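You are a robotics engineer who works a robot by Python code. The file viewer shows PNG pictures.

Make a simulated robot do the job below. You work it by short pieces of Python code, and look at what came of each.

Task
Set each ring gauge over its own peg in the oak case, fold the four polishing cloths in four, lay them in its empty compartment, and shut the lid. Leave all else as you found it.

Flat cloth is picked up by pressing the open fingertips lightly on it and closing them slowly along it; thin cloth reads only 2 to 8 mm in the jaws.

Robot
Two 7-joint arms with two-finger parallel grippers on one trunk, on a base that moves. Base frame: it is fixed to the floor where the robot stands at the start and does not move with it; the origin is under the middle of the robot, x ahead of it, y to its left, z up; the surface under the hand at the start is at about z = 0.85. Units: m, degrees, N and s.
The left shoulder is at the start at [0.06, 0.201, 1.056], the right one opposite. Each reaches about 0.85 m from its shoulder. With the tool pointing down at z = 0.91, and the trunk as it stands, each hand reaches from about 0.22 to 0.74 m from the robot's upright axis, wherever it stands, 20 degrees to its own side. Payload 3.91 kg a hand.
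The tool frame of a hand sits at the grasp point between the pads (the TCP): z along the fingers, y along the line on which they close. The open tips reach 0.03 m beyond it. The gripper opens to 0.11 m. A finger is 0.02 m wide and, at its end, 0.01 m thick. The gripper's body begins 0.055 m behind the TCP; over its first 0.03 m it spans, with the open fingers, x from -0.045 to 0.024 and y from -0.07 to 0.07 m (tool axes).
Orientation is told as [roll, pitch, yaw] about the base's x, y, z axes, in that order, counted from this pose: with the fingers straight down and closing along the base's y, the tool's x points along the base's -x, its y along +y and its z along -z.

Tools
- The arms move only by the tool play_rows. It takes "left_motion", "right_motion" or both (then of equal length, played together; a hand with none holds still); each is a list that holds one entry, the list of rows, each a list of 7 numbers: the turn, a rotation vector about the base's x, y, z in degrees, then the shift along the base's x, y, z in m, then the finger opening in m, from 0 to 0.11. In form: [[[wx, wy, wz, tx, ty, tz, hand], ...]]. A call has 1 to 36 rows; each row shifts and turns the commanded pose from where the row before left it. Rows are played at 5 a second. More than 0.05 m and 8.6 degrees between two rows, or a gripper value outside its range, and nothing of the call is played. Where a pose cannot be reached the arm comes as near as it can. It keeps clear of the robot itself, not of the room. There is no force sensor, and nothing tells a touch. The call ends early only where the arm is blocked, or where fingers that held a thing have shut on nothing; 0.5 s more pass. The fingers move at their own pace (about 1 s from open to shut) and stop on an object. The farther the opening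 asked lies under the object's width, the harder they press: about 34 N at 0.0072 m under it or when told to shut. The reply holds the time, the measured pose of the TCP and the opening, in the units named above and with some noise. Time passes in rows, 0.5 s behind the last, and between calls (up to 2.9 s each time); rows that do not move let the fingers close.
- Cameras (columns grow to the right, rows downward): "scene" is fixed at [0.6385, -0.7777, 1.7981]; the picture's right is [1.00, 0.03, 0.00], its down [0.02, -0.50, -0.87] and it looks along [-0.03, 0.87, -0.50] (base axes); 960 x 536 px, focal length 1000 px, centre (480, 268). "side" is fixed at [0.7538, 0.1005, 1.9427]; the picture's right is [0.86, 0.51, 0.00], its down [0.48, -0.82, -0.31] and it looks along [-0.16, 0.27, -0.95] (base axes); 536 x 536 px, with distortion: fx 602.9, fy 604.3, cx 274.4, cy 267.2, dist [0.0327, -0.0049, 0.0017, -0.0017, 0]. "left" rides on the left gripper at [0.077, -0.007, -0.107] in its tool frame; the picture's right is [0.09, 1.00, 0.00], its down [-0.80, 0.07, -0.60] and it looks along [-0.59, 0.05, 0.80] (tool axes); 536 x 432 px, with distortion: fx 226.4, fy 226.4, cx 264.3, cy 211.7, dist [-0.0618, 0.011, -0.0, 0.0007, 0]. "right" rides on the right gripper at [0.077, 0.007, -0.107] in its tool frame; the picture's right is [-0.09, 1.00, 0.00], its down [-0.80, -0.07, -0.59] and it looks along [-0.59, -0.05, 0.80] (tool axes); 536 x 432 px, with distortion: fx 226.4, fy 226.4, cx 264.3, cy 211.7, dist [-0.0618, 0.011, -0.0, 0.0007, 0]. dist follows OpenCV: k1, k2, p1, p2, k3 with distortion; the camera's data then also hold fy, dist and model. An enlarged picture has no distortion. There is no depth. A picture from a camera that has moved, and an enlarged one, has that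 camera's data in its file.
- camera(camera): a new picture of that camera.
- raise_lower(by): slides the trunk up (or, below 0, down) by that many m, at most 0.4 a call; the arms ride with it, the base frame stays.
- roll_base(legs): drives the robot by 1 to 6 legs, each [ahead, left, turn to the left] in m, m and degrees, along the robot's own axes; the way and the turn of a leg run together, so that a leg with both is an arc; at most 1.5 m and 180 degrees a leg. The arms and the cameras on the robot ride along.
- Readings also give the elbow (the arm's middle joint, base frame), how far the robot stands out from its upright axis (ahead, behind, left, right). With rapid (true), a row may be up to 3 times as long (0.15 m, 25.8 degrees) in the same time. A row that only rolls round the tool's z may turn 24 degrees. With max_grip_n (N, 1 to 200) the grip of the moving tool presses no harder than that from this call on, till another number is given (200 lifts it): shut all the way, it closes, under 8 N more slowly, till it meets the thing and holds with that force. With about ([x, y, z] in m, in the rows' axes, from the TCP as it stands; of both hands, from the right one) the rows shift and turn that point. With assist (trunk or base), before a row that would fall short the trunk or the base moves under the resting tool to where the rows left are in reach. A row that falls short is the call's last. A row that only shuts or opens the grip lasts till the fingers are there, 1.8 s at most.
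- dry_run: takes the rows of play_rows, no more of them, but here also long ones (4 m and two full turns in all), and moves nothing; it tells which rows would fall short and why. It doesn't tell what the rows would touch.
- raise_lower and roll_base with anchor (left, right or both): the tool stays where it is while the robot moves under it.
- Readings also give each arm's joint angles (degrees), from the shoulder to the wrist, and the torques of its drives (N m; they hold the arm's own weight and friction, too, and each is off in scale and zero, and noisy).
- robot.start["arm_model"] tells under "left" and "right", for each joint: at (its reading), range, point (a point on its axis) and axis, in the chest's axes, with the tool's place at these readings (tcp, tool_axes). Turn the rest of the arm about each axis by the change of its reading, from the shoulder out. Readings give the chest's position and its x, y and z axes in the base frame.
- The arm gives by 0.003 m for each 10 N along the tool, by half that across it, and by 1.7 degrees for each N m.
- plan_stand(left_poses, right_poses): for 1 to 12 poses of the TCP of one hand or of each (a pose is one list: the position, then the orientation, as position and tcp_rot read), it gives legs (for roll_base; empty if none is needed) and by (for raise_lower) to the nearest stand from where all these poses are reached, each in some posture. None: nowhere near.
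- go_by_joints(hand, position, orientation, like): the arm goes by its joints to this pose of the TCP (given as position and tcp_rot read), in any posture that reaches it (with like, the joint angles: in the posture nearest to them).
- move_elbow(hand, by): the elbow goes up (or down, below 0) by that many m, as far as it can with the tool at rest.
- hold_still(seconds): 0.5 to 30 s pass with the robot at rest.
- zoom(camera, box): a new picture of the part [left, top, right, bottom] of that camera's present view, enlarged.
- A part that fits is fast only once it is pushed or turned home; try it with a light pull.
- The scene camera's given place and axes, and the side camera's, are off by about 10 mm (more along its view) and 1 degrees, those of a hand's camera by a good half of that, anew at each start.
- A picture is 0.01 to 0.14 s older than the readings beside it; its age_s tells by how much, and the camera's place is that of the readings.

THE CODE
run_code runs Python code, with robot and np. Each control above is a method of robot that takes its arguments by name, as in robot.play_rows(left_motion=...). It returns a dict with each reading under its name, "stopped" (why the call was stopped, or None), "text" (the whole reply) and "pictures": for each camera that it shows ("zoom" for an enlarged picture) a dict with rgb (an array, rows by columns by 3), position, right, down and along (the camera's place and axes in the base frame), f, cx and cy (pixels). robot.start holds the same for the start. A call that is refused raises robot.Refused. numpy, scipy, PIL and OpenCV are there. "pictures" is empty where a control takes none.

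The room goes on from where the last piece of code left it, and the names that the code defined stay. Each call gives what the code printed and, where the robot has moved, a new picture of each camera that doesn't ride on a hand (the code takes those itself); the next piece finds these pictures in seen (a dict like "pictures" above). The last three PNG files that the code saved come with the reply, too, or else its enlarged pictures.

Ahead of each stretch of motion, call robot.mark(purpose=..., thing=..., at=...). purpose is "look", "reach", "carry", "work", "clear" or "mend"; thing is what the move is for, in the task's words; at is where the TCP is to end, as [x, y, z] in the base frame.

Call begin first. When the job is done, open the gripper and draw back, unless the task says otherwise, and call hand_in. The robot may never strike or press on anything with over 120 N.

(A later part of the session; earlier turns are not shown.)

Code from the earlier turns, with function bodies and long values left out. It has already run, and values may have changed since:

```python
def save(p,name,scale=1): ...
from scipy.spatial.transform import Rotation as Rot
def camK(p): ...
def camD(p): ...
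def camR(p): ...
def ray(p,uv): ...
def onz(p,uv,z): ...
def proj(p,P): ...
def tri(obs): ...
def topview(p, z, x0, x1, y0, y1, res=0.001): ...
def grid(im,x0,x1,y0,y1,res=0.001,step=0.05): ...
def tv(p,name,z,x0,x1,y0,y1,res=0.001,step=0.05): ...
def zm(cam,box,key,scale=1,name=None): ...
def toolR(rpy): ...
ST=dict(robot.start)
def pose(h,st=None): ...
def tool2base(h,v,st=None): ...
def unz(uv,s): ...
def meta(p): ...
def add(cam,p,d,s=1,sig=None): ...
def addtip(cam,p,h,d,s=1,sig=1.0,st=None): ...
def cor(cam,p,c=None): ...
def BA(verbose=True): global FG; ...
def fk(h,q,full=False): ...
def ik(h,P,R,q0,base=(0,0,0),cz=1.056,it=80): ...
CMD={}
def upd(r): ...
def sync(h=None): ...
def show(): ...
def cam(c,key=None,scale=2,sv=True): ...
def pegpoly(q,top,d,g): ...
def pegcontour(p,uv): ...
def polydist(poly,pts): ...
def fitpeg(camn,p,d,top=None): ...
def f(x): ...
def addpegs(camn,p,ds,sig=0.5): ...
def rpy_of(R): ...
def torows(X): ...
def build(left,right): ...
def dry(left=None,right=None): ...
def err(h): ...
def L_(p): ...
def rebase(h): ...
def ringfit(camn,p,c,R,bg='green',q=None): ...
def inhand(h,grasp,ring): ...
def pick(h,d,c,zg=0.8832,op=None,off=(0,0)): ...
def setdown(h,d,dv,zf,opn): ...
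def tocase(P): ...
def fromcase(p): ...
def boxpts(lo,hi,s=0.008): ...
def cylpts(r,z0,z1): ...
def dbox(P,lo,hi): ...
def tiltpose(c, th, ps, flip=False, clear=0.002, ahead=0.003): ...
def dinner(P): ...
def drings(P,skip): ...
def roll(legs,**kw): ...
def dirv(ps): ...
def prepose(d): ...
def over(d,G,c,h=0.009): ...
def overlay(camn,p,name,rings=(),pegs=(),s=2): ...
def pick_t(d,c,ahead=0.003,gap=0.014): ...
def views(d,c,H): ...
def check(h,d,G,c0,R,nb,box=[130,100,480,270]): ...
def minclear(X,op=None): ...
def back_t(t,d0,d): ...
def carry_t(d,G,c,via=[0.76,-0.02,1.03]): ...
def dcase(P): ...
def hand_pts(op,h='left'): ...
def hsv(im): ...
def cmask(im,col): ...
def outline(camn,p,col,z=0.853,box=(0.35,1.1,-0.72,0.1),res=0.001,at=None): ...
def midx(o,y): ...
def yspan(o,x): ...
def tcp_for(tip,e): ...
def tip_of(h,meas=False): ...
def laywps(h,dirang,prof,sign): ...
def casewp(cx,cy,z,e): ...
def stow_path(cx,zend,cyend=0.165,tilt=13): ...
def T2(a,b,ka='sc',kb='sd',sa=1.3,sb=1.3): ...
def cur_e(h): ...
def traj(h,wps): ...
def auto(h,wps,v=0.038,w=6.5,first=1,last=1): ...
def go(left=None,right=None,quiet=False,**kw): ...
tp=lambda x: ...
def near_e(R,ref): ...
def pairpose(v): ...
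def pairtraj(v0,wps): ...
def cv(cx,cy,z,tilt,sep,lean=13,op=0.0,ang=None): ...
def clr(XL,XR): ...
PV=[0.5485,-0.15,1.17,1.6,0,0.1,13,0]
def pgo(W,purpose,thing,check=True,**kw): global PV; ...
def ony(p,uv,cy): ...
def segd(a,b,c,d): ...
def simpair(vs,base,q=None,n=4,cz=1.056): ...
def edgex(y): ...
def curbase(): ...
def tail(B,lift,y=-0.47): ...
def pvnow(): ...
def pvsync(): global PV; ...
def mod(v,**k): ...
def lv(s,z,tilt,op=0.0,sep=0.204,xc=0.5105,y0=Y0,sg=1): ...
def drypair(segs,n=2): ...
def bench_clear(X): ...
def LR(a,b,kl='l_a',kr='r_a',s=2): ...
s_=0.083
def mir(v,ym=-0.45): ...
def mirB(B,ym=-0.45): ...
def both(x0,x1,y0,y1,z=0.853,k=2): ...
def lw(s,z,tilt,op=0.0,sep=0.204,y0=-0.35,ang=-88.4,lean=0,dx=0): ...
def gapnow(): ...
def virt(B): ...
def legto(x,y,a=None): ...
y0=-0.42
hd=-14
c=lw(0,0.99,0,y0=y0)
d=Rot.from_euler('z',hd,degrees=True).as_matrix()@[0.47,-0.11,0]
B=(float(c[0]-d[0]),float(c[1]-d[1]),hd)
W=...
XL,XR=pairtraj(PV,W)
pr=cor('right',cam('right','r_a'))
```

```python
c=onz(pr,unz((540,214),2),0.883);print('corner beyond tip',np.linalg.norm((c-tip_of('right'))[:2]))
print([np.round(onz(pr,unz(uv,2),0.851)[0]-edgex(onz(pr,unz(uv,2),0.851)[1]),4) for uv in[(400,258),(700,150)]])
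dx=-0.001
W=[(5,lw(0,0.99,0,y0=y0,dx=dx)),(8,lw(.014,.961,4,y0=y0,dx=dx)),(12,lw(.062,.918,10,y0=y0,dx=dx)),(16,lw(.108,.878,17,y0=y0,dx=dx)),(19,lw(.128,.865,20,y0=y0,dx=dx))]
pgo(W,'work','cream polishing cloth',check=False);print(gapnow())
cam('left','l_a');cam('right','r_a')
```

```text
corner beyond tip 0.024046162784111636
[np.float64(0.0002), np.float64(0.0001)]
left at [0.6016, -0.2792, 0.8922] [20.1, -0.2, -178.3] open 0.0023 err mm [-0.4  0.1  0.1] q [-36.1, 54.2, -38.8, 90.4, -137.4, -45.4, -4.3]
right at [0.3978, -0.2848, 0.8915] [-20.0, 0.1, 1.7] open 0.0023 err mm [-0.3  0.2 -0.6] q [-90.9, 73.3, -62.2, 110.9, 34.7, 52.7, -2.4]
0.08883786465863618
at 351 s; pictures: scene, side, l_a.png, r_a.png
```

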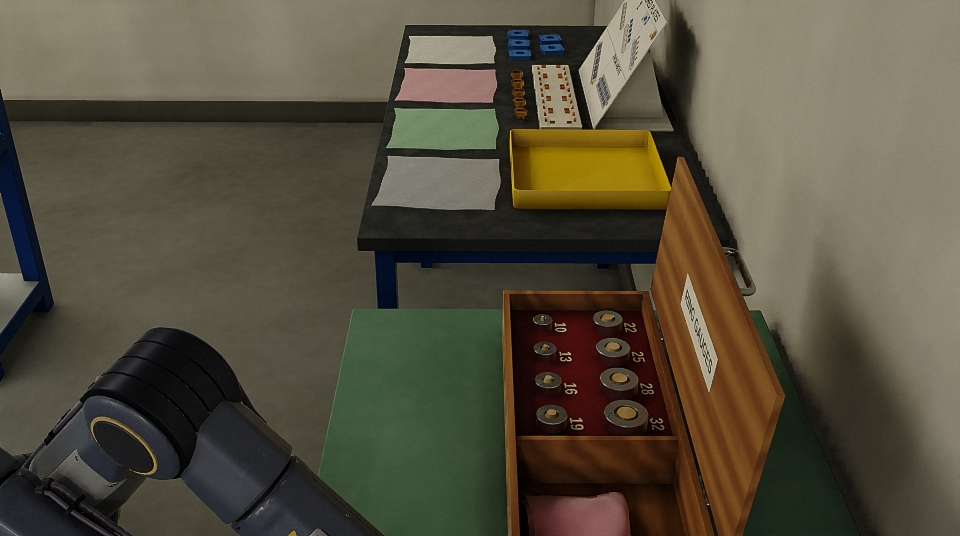

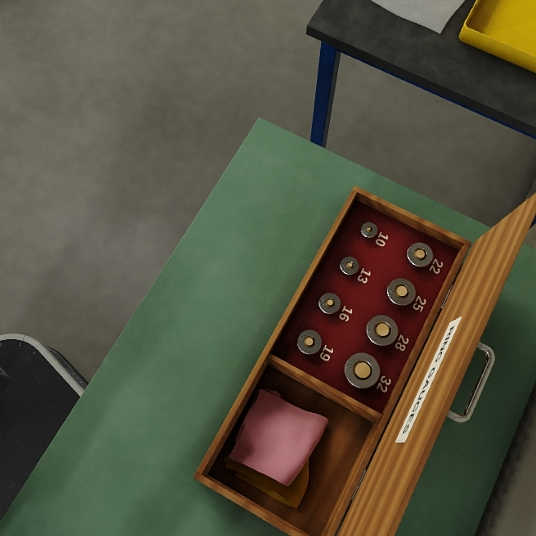

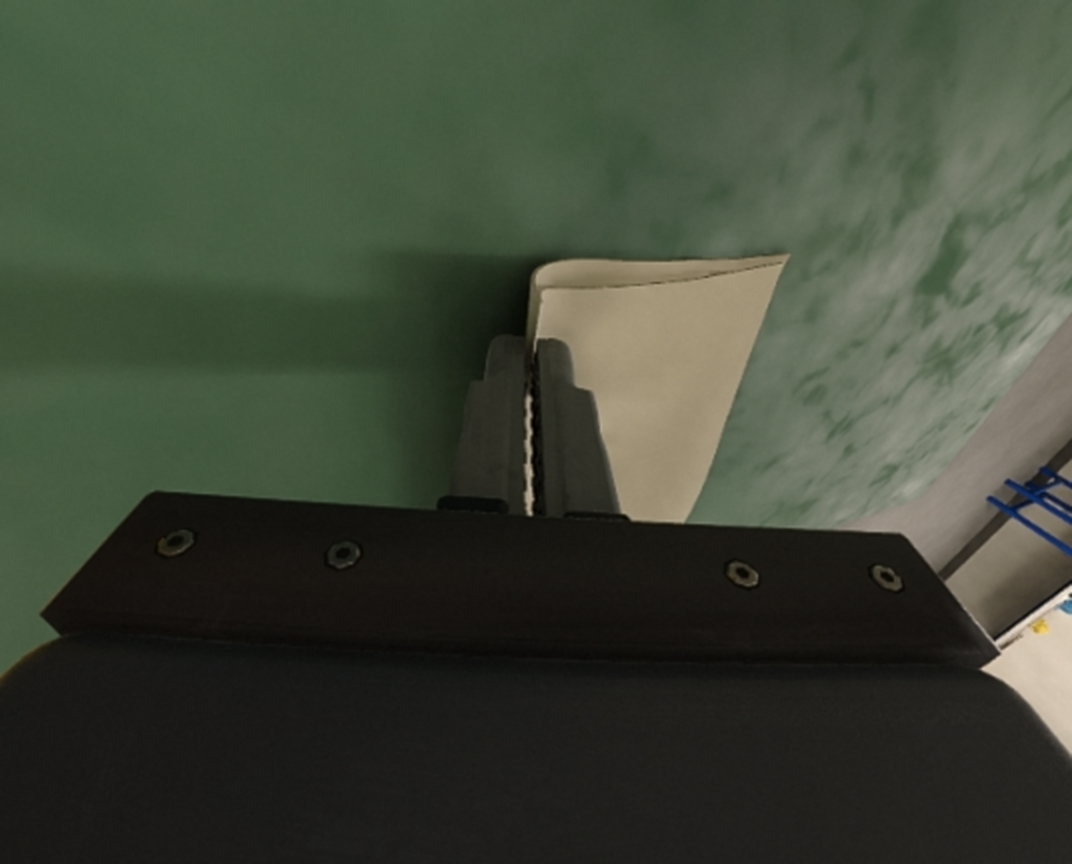

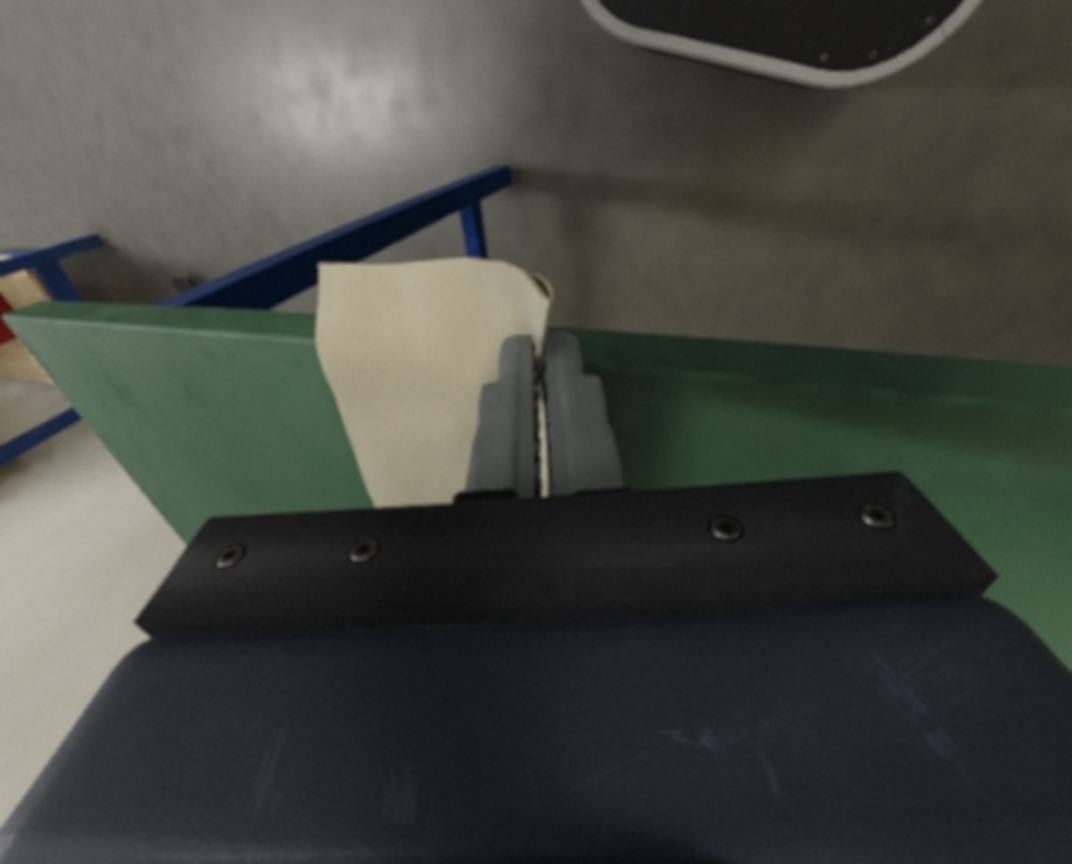

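```python
W=[(1,lw(.130,.866,20,op=0.012,y0=y0,dx=dx)),(3,lw(.138,.870,20,op=0.03,y0=y0,dx=dx)),(5,lw(.146,.89,20,op=0.035,y0=y0,dx=dx)),(9,lw(.13,.95,20,op=0.05,y0=y0,dx=dx,ang=-78))]
XL,XR=pairtraj(PV,W);dry(XL,XR)
pgo(W,'clear','cream polishing cloth',check=False);print(gapnow())
pl=cor('left',cam('left','l_a'));pr=cor('right',cam('right','r_a'))
yc=-0.331
CL=[edgex(yc)-0.0065,yc,0.852,1.6,90,0.09,13,0]
for hd in(1.5,):
 for bx in(-0.15,-0.18):
  for by in(-0.46,-0.40,-0.33,-0.26,-0.20):
    B=(bx,by,hd);v0=virt(B)
    seg=[v0,[0.315,(v0[1]+yc)/2,0.93,-32,55,0.16,7,0],mod(CL,x=0.34),CL,[0.44,yc,0.955,1.6,60,s_,13,0],[0.46,yc,1.07,1.6,32,s_,13,0],[bx+0.56,(yc+by+0.12)/2,1.185,1.6,19,s_,13,0],[bx+0.56,by+0.12,1.205,1.6,15,0.087,13,0]]
    print(B,np.round(v0[:4],3),drypair([(B,v) for v in seg],n=5))
```

```text
every row is in reach
left at [0.5979, -0.2594, 0.9771] [20.3, -0.3, -168.0] open 0.0498 err mm [-0.1 -0.2  0. ] q [-45.2, 44.9, -48.6, 92.5, -141.6, -51.4, 9.5]
right at [0.3986, -0.3013, 0.9773] [-19.8, 0.2, 11.8] open 0.0498 err mm [0.1 0.3 0.2] q [-88.4, 49.2, -55.6, 111.3, 4.7, 54.7, 7.2]
0.1303183942340351
(-0.15, -0.46, 1.5) [  0.286  -0.428   0.95  -62.5  ] every row is in reach
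(-0.15, -0.4, 1.5) [  0.286  -0.368   0.95  -62.5  ] left : row 9 (row 9: the arm would meet the other arm; short by 0.016 m and 7.0 
(-0.15, -0.33, 1.5) [  0.286  -0.298   0.95  -62.5  ] right : row 17, 18, 19, 20, 21, 22, 23, 24, 25, 26, 27, 28, 29, 30, 31, 32, 33, 34, 35, 36 (row 17: the arm would meet the other arm; short by 0.015 m and 4.0 
(-0.15, -0.26, 1.5) [  0.286  -0.228   0.95  -62.5  ] right : row 18, 19, 20, 21, 22, 23, 24, 25, 26, 27, 28, 29, 30, 31, 32, 33, 34, 35, 36 (row 18: joint 2, 5, 7 at its end ; short by 0.01 m and 3.0 
(-0.15, -0.2, 1.5) [  0.286  -0.168   0.95  -62.5  ] left : row 10 (row 10: the arm would meet the other arm; short by 0.025 m and 7.0  | right : row 10, 18, 19, 20, 21, 22, 23, 24, 25, 26, 27, 28, 29, 30, 31, 32, 33, 34, 35, 36 (row 10: the arm would meet the other arm; short by 0.021 m and 8.0 
(-0.18, -0.46, 1.5) [  0.256  -0.428   0.95  -62.5  ] every row is in reach
(-0.18, -0.4, 1.5) [  0.256  -0.368   0.95  -62.5  ] right : row 19, 20 (row 19: joint 5 at its end ; short by 0.023 m and 6.0 
(-0.18, -0.33, 1.5) [  0.256  -0.298   0.95  -62.5  ] right : row 16, 17, 18, 19, 20, 21, 22, 23, 24, 25, 26, 27, 28, 29, 30, 31, 32, 33, 34, 35, 36 (row 16: the arm would meet the other arm; short by 0.014 m and 0.0 
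(-0.18, -0.26, 1.5) [  0.256  -0.228   0.95  -62.5  ] left : row 11 (row 11: the arm would meet the other arm; short by 0.022 m and 7.0  | right : row 10, 18, 19, 20, 21, 22, 23, 24, 25, 26, 27, 28, 29, 30, 31, 32, 33, 34, 35, 36 (row 10: the arm would meet the other arm; short by 0.007 m and 3.0 
(-0.18, -0.2, 1.5) [  0.256  -0.168   0.95  -62.5  ] left : row 10 (row 10: the arm would meet the other arm; short by 0.025 m and 7.0  | right : row 9, 18, 19, 20, 21, 22, 23, 24, 25, 26, 27, 28, 29, 30, 31, 32, 33, 34, 35, 36 (row 9: the arm would meet the other arm; short by 0.008 m and 3.0
at 354 s; pictures: scene, side, l_a.png, r_a.png
```

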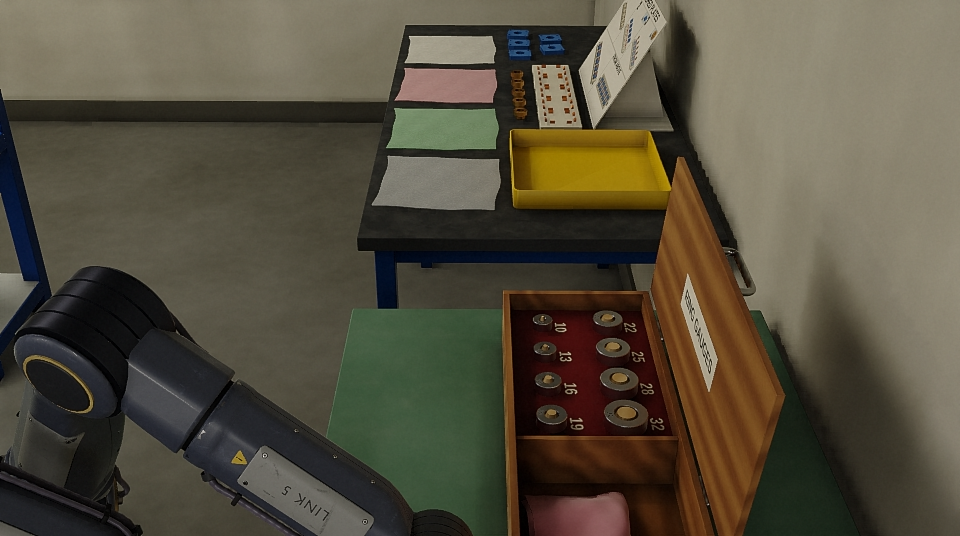

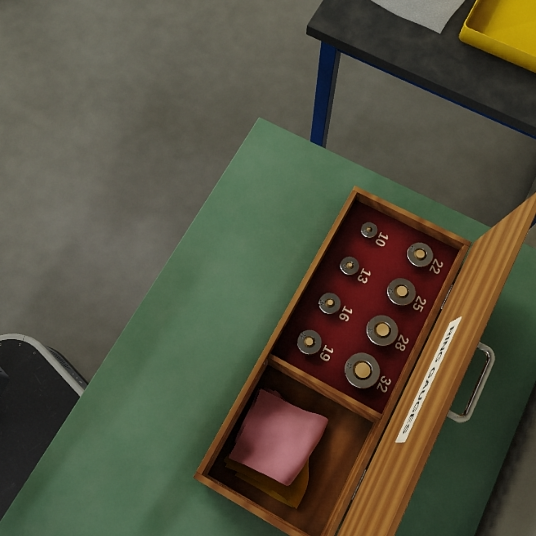

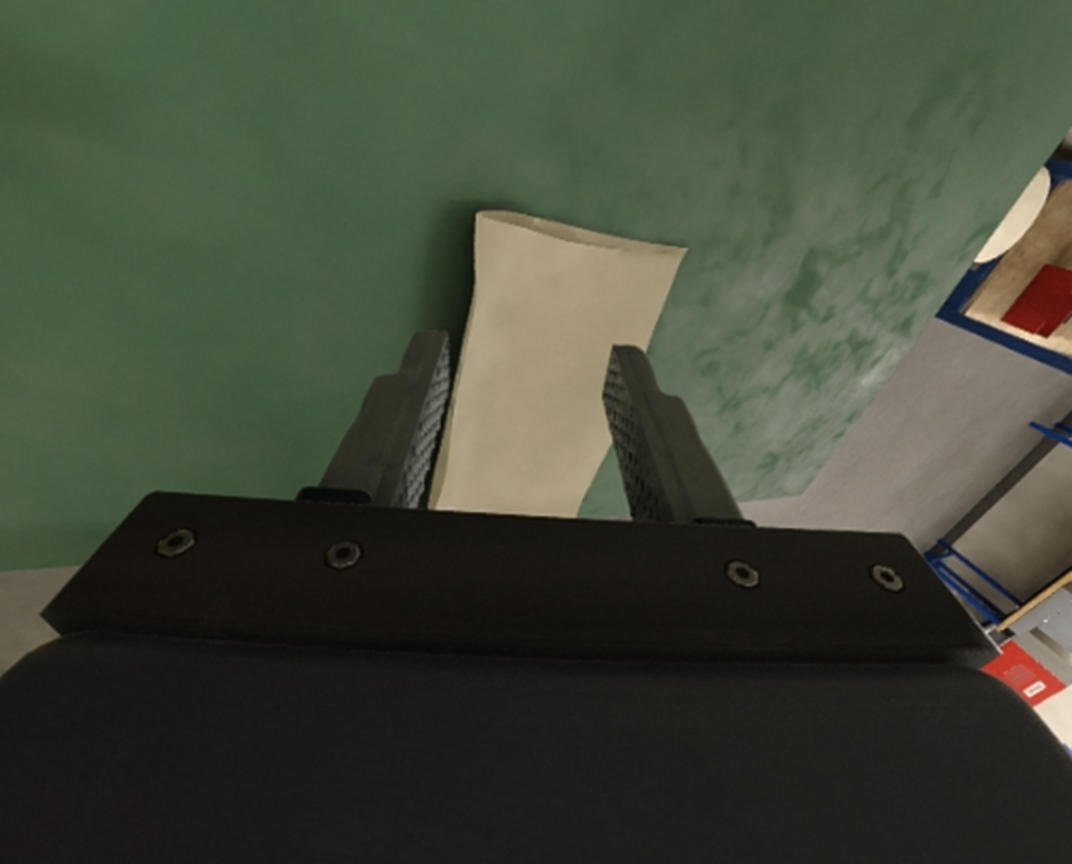

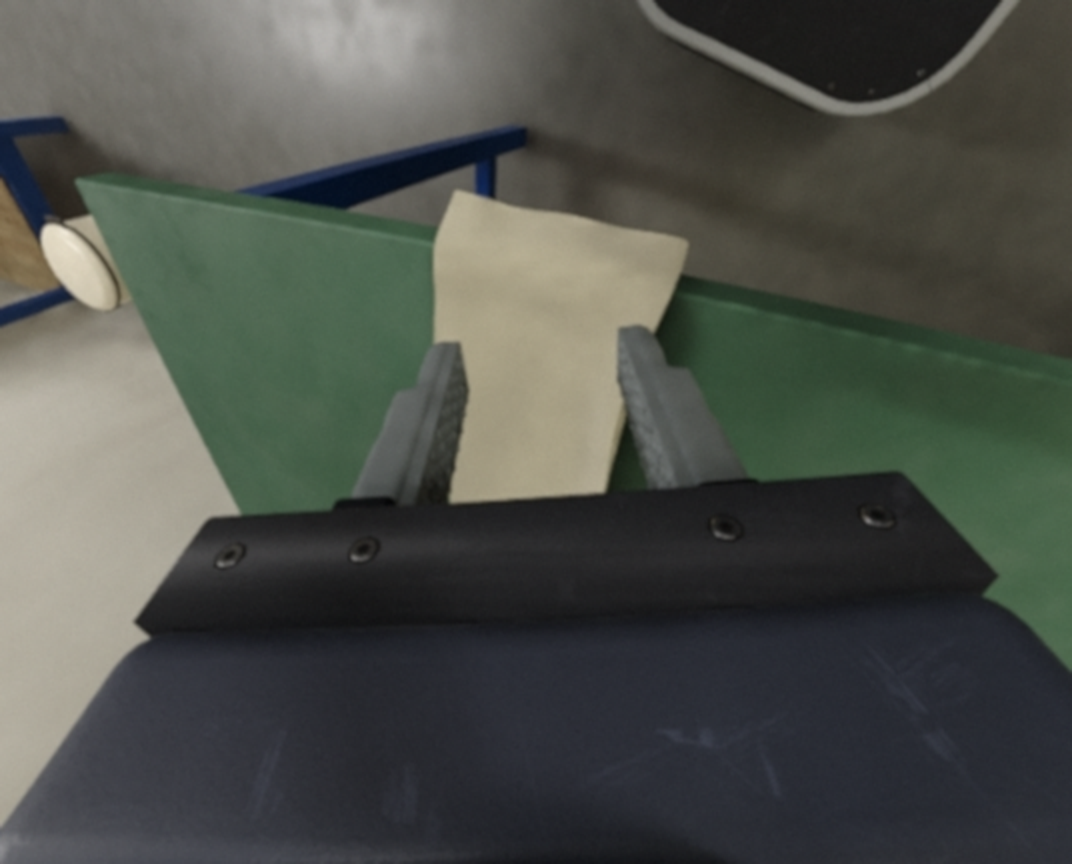

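```python
for z in(0.835,): print('corner',np.round(onz(pr,unz((456,191),2),z),4),'crease',np.round(onz(pr,unz((688,243),2),0.858),4),'at edge',np.round(onz(pr,unz((434,245),2),0.853),4))
def clampseq(B,yc,sm=0.19,lean=13):
    bx,by,hd=B;v0=virt(B);CL=[edgex(yc)-0.0065,yc,0.852,1.6,90,0.09,lean,0]
    Rz=Rot.from_euler('z',hd,degrees=True).as_matrix();e=Rz@[0.56,0.12,0]+[bx,by,0]
    return [v0,[0.315,(v0[1]+yc)/2,0.93,(v0[3]+1.6)/2,55,sm,7,0],mod(CL,x=0.34),CL,[0.44,yc,0.955,1.6,60,s_,lean,0],[0.46,yc,1.07,1.6,32,s_,lean,0],[e[0],(yc+e[1])/2,1.185,hd,19,s_,lean,0],[e[0],e[1],1.205,hd,15,0.087,13,0]]
for hd in(1.5,-14):
 for bx in(-0.14,-0.17,-0.20):
  print(hd,bx,end=': ')
  for by in((-0.52,-0.49,-0.46,-0.43) if hd>0 else(-0.42,-0.38,-0.34,-0.30,-0.26,-0.22)):
    B=(bx,by,hd);t=drypair([(B,v) for v in clampseq(B,yc)],n=5)
    print(by,'OK' if 'every' in t else t[:4]+t[t.find('(row'):][:28],end='; ')
  print()
```

```text
corner [ 0.3834 -0.4019  0.835 ] crease [ 0.3789 -0.2753  0.858 ] at edge [ 0.4089 -0.4061  0.853 ]
1.5 -0.14: -0.52 left(row 8: the arm would meet t; -0.49 OK; -0.46 left(row 9: the arm would meet t; -0.43 left(row 9: the arm would meet t; 
1.5 -0.17: -0.52 OK; -0.49 left(row 8: the arm would meet t; -0.46 left(row 8: the arm would meet t; -0.43 OK; 
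1.5 -0.2: -0.52 left(row 8: the arm would meet t; -0.49 left(row 8: the arm would meet t; -0.46 left(row 8: the arm would meet t; -0.43 left(row 8: the arm would meet t; 
-14 -0.14: -0.42 left(row 24: joint 7 at its end ; -0.38 left(row 10: the arm would meet ; -0.34 left(row 11: the arm would meet ; -0.3 left(row 11: the arm would meet ; -0.26 left(row 11: the arm would meet ; -0.22 left(row 10: the arm would meet ; 
-14 -0.17: -0.42 left(row 8: the arm would meet t; -0.38 left(row 19: the arm would meet ; -0.34 left(row 19: the arm would meet ; -0.3 left(row 24: the arm would meet ; -0.26 left(row 18: the arm would meet ; -0.22 left(row 10: the arm would meet ; 
-14 -0.2: -0.42 righ(row 19: joint 5 at its end ; -0.38 left(row 27: the arm would meet ; -0.34 righ(row 18: the arm would meet ; -0.3 righ(row 11: the arm would meet ; -0.26 left(row 24: joint 7 at its end ; -0.22 left(row 10: the arm would meet ;
at 354 s; pictures: scene, side
```

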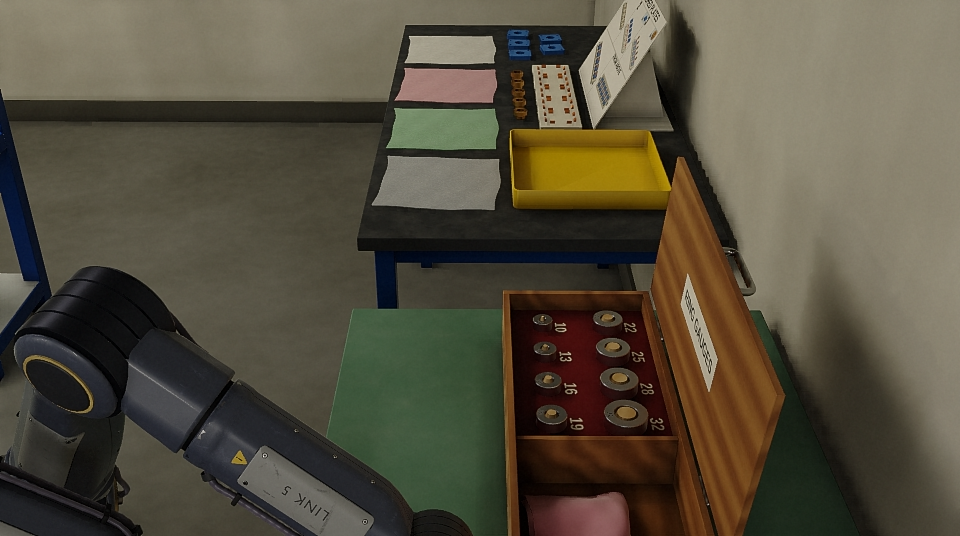

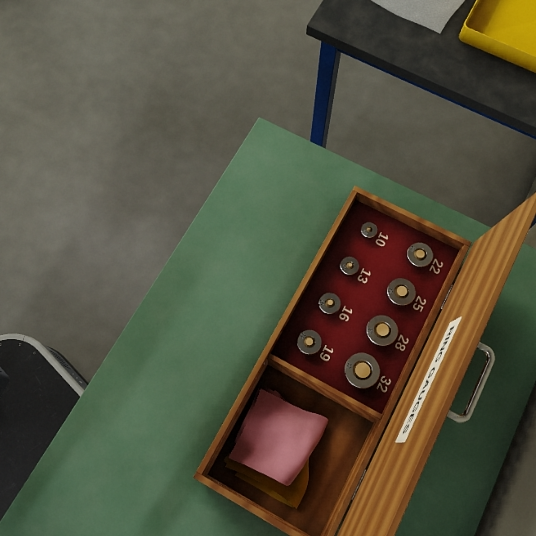

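```python
import time; t0=time.time()
yc=-0.340
def clampseq(B,yc,s1=0.28,l1=0,l2=5,lean=13):
    bx,by,hd=B;v0=virt(B);CL=[edgex(yc)-0.0065,yc,0.852,1.6,90,0.09,lean,0]
    Rz=Rot.from_euler('z',hd,degrees=True).as_matrix();e=Rz@[0.56,0.12,0]+[bx,by,0]
    return [v0,[0.30,(v0[1]+yc)/2,0.94,-20,35,s1,l1,0],[0.315,yc,0.89,0,72,s1-0.06,l2,0],mod(CL,x=0.34),CL,[0.44,yc,0.955,1.6,60,s_,lean,0],[0.46,yc,1.07,1.6,32,s_,lean,0],[e[0],e[1],1.205,hd,15,0.087,13,0]]
def short(t): return 'OK' if 'every' in t else t[:1]+t[t.find('(row')+4:][:24].replace('the arm would ','')
for s1,l1,l2 in((0.28,0,5),(0.28,15,20),(0.28,30,35),(0.28,-15,-10)):
 for bx in(-0.16,):
  print(s1,l1,l2,bx,end=': ')
  for by in(-0.47,-0.41,-0.35,-0.29,-0.23):
    B=(bx,by,1.5);t=drypair([(B,v) for v in clampseq(B,yc,s1,l1,l2)],n=5)
    print(by,short(t),end='; ')
  print()
print(time.time()-t0)
```

```text
0.28 0 5 -0.16: -0.47 OK; -0.41 r 24: joint 5 at its end ; -0.35 l 10: joint 5 at its end ; -0.29 OK; -0.23 l 13: meet ; 
0.28 15 20 -0.16: -0.47 r 11: meet ; -0.41 OK; -0.35 OK; -0.29 l 15: meet ; -0.23 OK; 
0.28 30 35 -0.16: -0.47 OK; -0.41 OK; -0.35 OK; -0.29 OK; -0.23 OK; 
0.28 -15 -10 -0.16: -0.47 l 10: meet ; -0.41 l 16: meet ; -0.35 l 16: meet ; -0.29 r 23: joint 2, 5 at its e; -0.23 l 12: meet ; 
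8.414824485778809
at 354 s; pictures: scene, side
```

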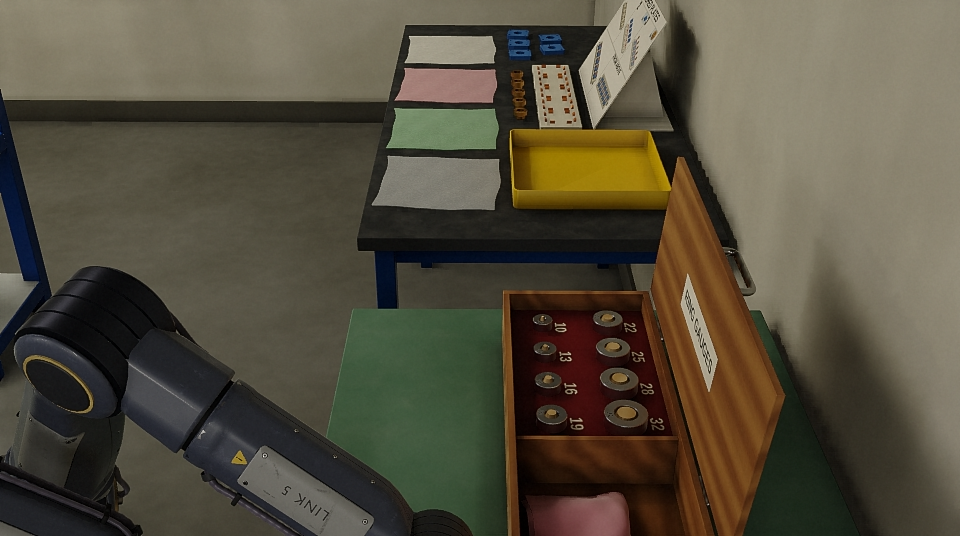

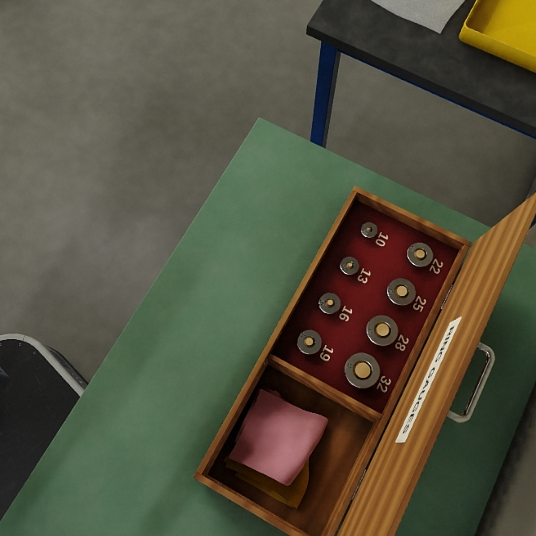

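```python
robot.mark(purpose='reach',thing='cream polishing cloth',at=[0.19,-0.29,0.977])
roll([legto(-0.16,-0.28,1.5)]);pvsync()
CL=[edgex(yc)-0.0065,yc,0.852,1.6,90,0.09,13,0.08]
def swing(s1,l1,l2): return [(8,[0.30,(PV[1]+yc)/2,0.94,-22,38,s1,l1,0.065]),(15,[0.32,yc,0.885,-1,73,s1-0.07,l2,0.08]),(21,mod(CL,x=CL[0]-0.06))]
for s1,l1,l2 in((0.22,28,32),(0.24,30,35),(0.28,30,35),(0.2,22,28)):
    W=swing(s1,l1,l2)
    XL,XR=pairtraj(PV,W)
    print([round(np.linalg.norm(np.array(torows(X))[:,:3],axis=1).max(),1) for X in(XL,XR)],bench_clear(XL).min(),bench_clear(XR).min(),end=' ')
    try: dry(XL,XR)
    except AssertionError as e: print(e)
```

```text
left [0.3645, -0.1918, 0.9764] [19.8, 0.0, -152.4] 0.0498 q [-45.4, 45.2, -48.8, 92.3, -141.9, -51.4, 9.9] tq [-4.54, -11.75, -1.34, -5.19, 0.31, 0.0, 0.01]
right [0.1833, -0.2858, 0.9767] [-19.8, 0.3, 27.4] 0.0498 q [-88.3, 49.3, -55.6, 111.2, 4.8, 54.6, 7.1] tq [-1.95, -9.76, -2.44, -4.63, -0.32, 0.17, -0.04]
base [-0.1551, -0.2782, 1.5] chest [-0.155, -0.277, 1.0566] t 356.2 stopped None
PV [  0.278  -0.247   0.949 -62.581  20.      0.204   0.      0.05 ]
[np.float64(6.5), np.float64(9.6)] 66 66 ('right', np.float64(0.02056955910791573), np.float64(9.640646070018024))
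[np.float64(6.8), np.float64(9.9)] 66 66 ('right', np.float64(0.022055644145230403), np.float64(9.875128836652674))
[np.float64(6.8), np.float64(9.9)] 66 66 ('right', np.float64(0.024852923335238256), np.float64(9.875128836652674))
[np.float64(6.4), np.float64(8.9)] 66 66 ('right', np.float64(0.01888901342880674), np.float64(8.865952702690745))
at 356 s; pictures: scene, side
```

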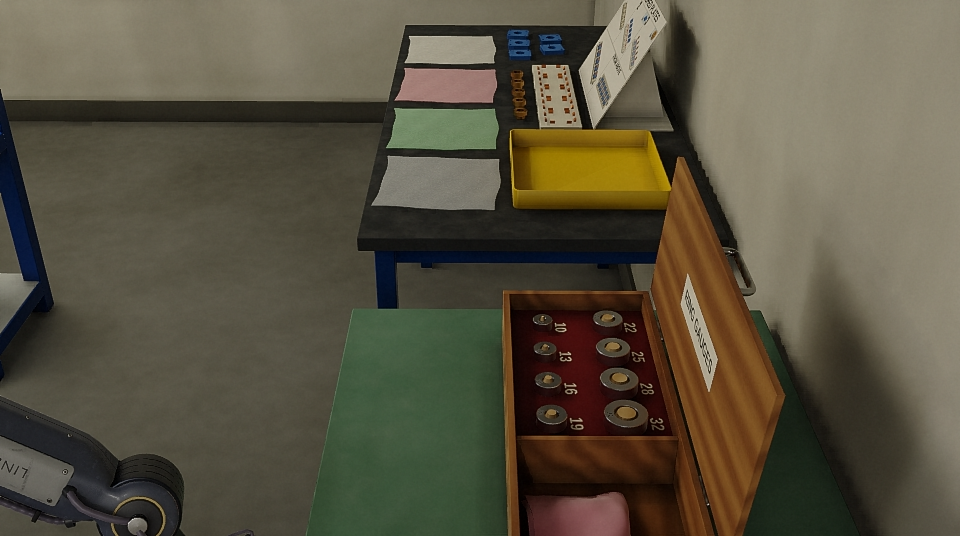

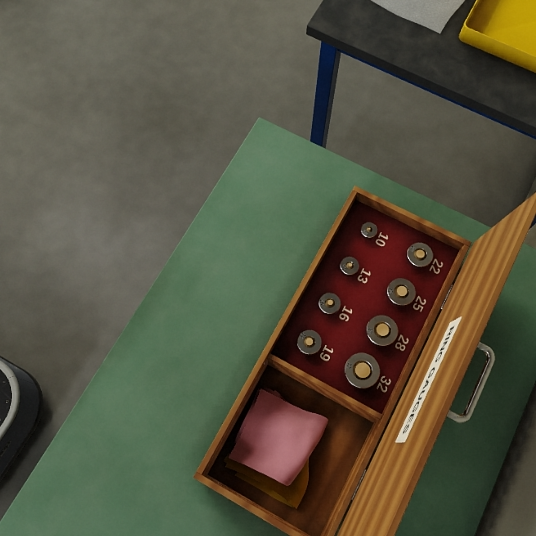

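```python
def swing(s1,l1,l2): return [(10,[0.30,(PV[1]+yc)/2,0.94,-22,38,s1,l1,0.065]),(16,[0.32,yc,0.885,-1,73,s1-0.07,l2,0.08]),(21,mod(CL,x=CL[0]-0.06))]
B=tuple(curbase())
for s1,l1,l2 in((0.22,28,32),(0.24,30,35),(0.28,30,35),(0.2,22,28),(0.2,33,38)):
    W=swing(s1,l1,l2)
    XL,XR=pairtraj(PV,W)
    print([round(float(np.linalg.norm(np.array(torows(X))[:,:3],axis=1).max()),1) for X in(XL,XR)],end=' ')
    try: dry(XL,XR)
    except AssertionError as e: print(e)
    seg=[PV]+[w[1] for w in W]+clampseq(B,yc)[4:]
    print('   with lift:',short(drypair([(B,v) for v in seg],n=5)))
```

```text
[7.7, 8.3] every row is in reach
   with lift: OK
[8.1, 8.4] every row is in reach
   with lift: OK
[8.1, 8.4] every row is in reach
   with lift: OK
[7.6, 8.6] every row is in reach
   with lift: l 29: joint 7 at its end 
[8.9, 8.4] ('left', np.float64(0.022623176874585652), np.float64(8.906332438121458))
   with lift: OK
at 356 s; pictures: scene, side
```

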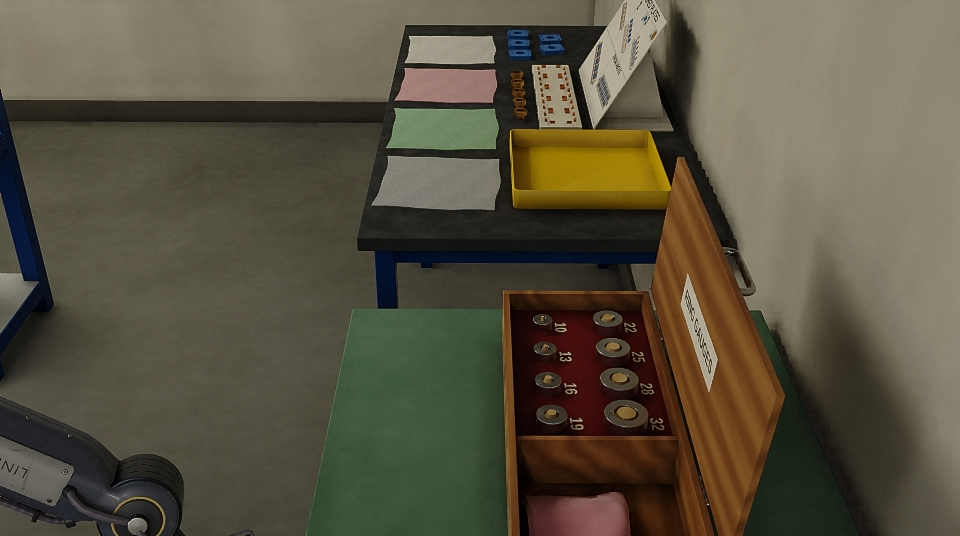

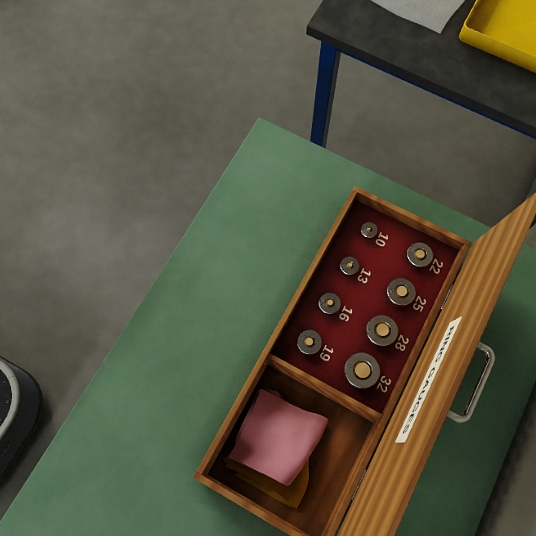

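```python
pgo(swing(0.24,30,35),'reach','cream polishing cloth',check=False)
cam('left','l_a');cam('right','r_a')
```

```text
left at [0.3102, -0.2899, 0.853] [89.7, 0.1, -101.3] open 0.0809 err mm [-1.5 -0.6  1. ] q [-28.2, 83.0, -1.8, 117.1, 16.2, -104.3, -102.5]
right at [0.3136, -0.3927, 0.853] [-90.0, 0.0, 104.6] open 0.0806 err mm [-1.  -0.5  1. ] q [-11.6, 78.6, -19.7, 127.1, -6.4, -112.3, -93.1]
at 362 s; pictures: scene, side, l_a.png, r_a.png
```

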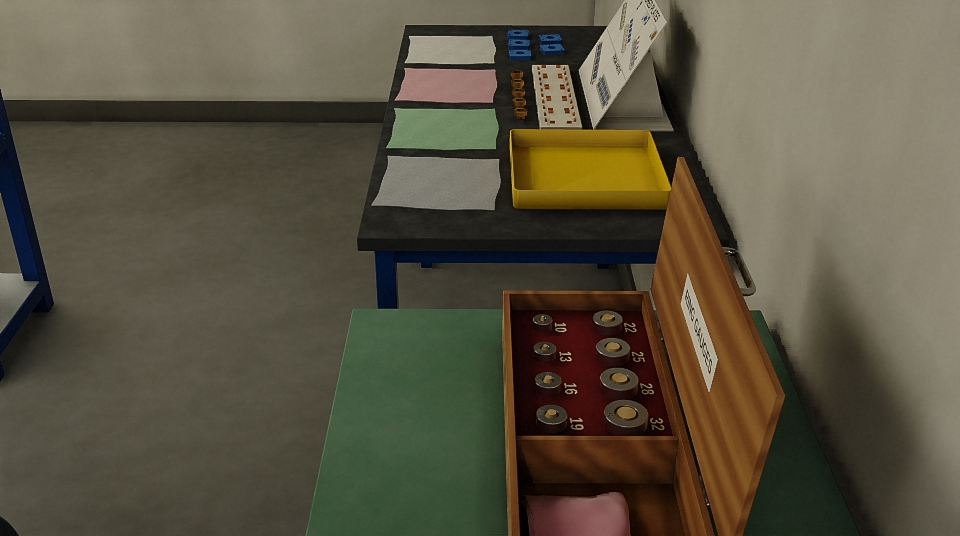

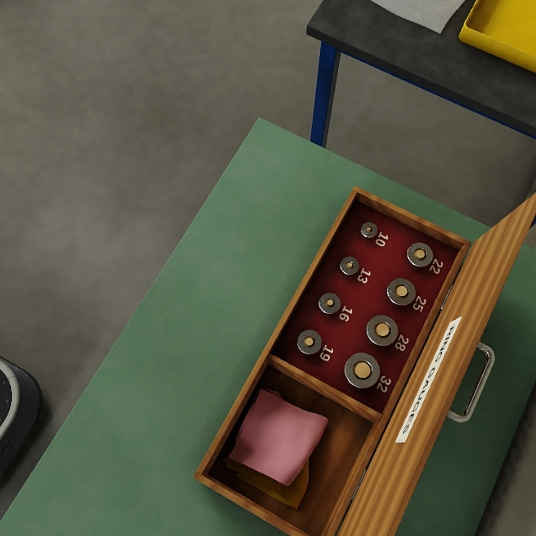

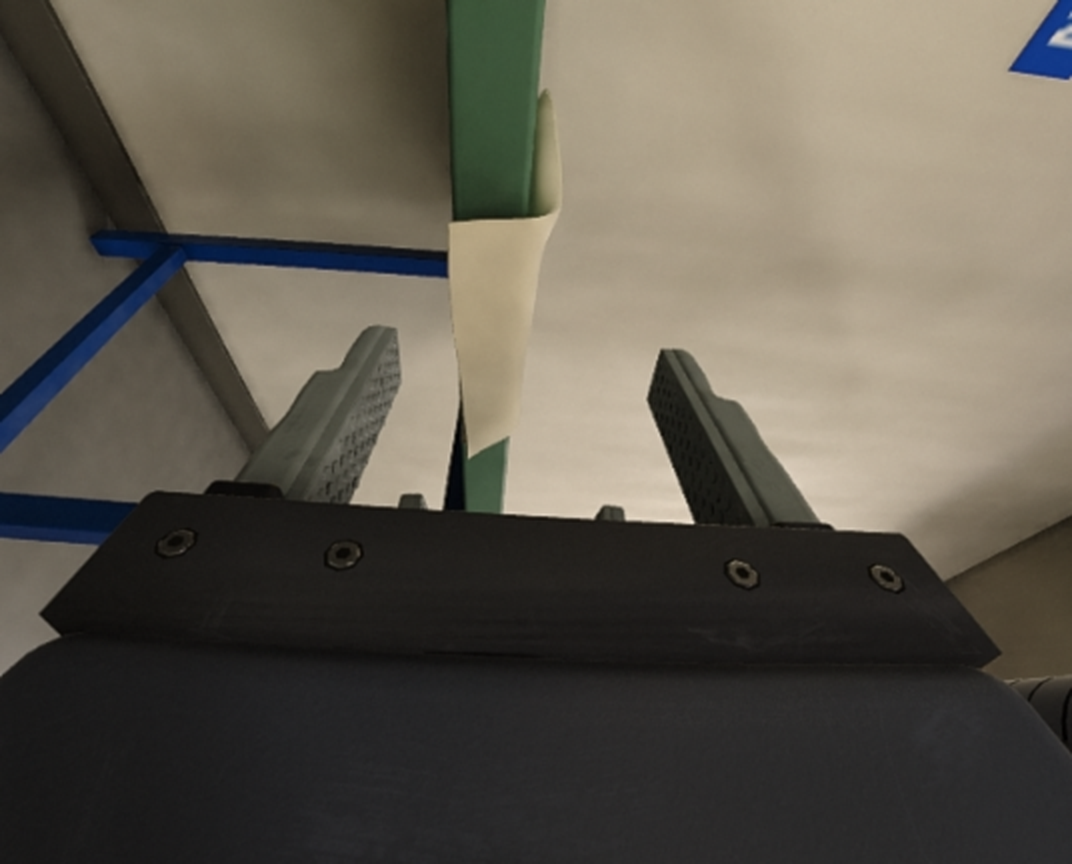

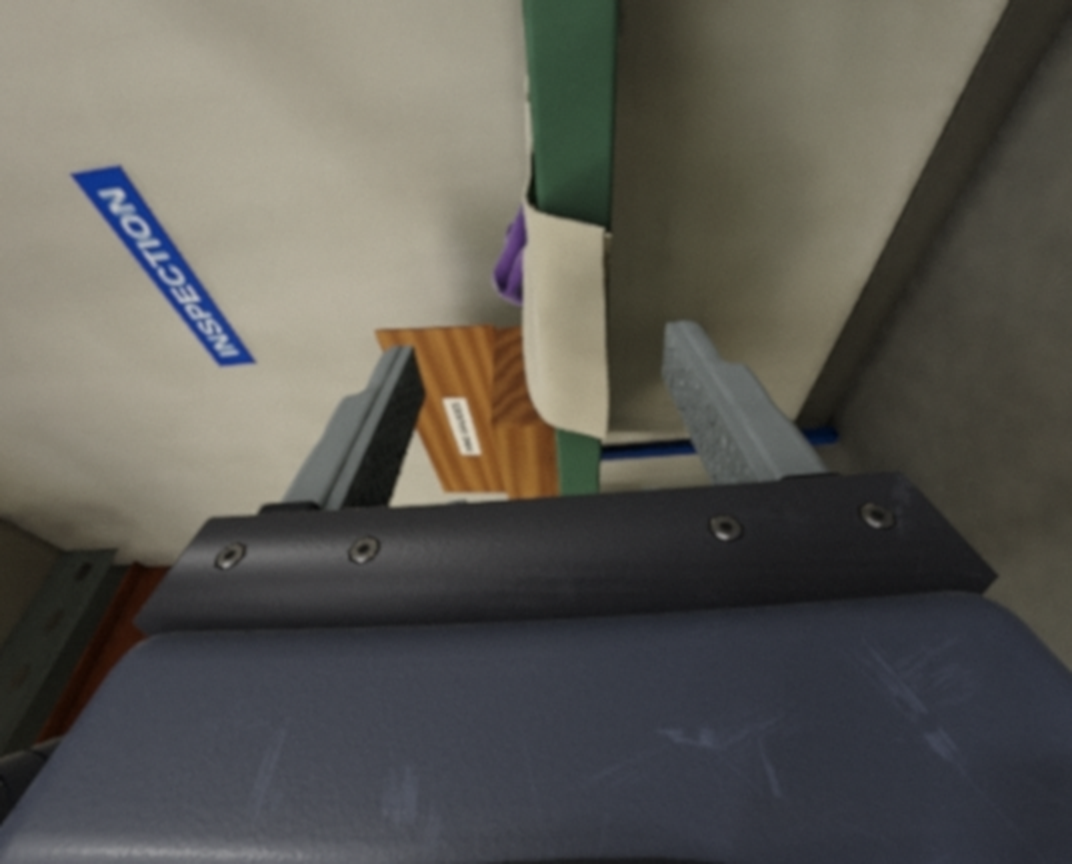

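```python
c3=LR((449,222),(606,436));c1=LR((468,460),(604,228))
print(edgex(-0.28),edgex(-0.40))
zm('left',[190,70,310,250],'lz',1.3);zm('right',[230,70,350,250],'rz',1.3)
```

```text
[ 0.3933 -0.2727  0.8204] [[1.3, -0.0], [0.8, 0.0]]
[ 0.3865 -0.4066  0.8268] [[1.2, -0.1], [1.9, -0.1]]
0.40598500000000004 0.409405
at 362 s; pictures: lz.png, rz.png
```

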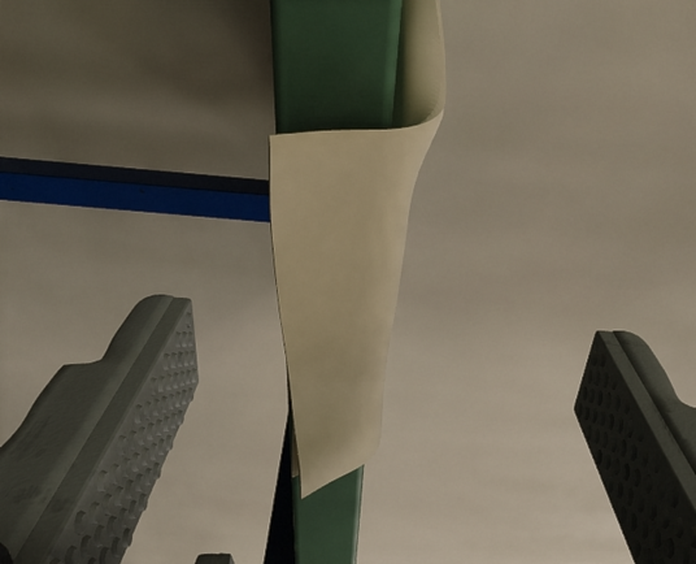

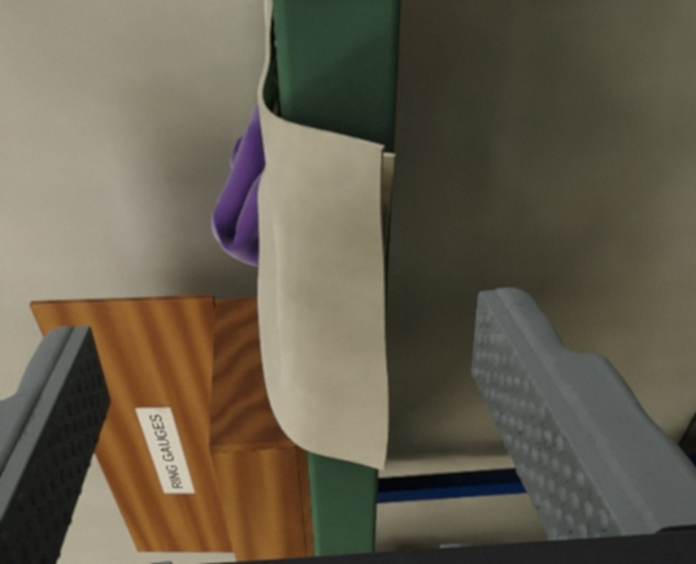

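```python
yc=-0.3395
CL=[edgex(yc)-0.005,yc,0.852,1.6,90,0.094,13,0.09]
W=[(2,mod(CL,x=CL[0]-0.045)),(6,CL)]
XL,XR=pairtraj(PV,W);print(bench_clear(XL),bench_clear(XR));dry(XL,XR)
pgo(W,'reach','cream polishing cloth',check=False)
P=CMD['right'][0].copy()
robot.mark(purpose='work',thing='cream polishing cloth',at=L_(P+[-0.003,0,0]))
go(right=[(2,P,None,0.06),(5,P+[-0.004,0,0],None,0.02),(7,P+[-0.003,0,0],None,0.0),(8,None,None,0.0)])
cam('left','l_a');cam('right','r_a')
```

```text
[66 60 51 39 25 16 14] [66 60 51 39 25 16 14]
every row is in reach
left at [0.372, -0.287, 0.8532] [89.9, 0.2, -101.3] open 0.0897 err mm [-1.1 -0.2  1.2] q [-26.3, 80.6, -5.8, 108.6, 12.7, -93.3, -102.2]
right at [0.3749, -0.3938, 0.8528] [-90.0, 0.0, 104.6] open 0.0897 err mm [-1.2 -0.1  0.8] q [-11.9, 75.1, -21.3, 117.8, -7.4, -99.8, -90.7]
right at [0.3723, -0.3939, 0.8526] [-89.9, -0.2, 104.6] open 0.0027 err mm [-0.8 -0.2  0.6] q [-11.9, 75.2, -21.3, 118.3, -7.4, -100.3, -90.6]
at 367 s; pictures: scene, side, l_a.png, r_a.png
```

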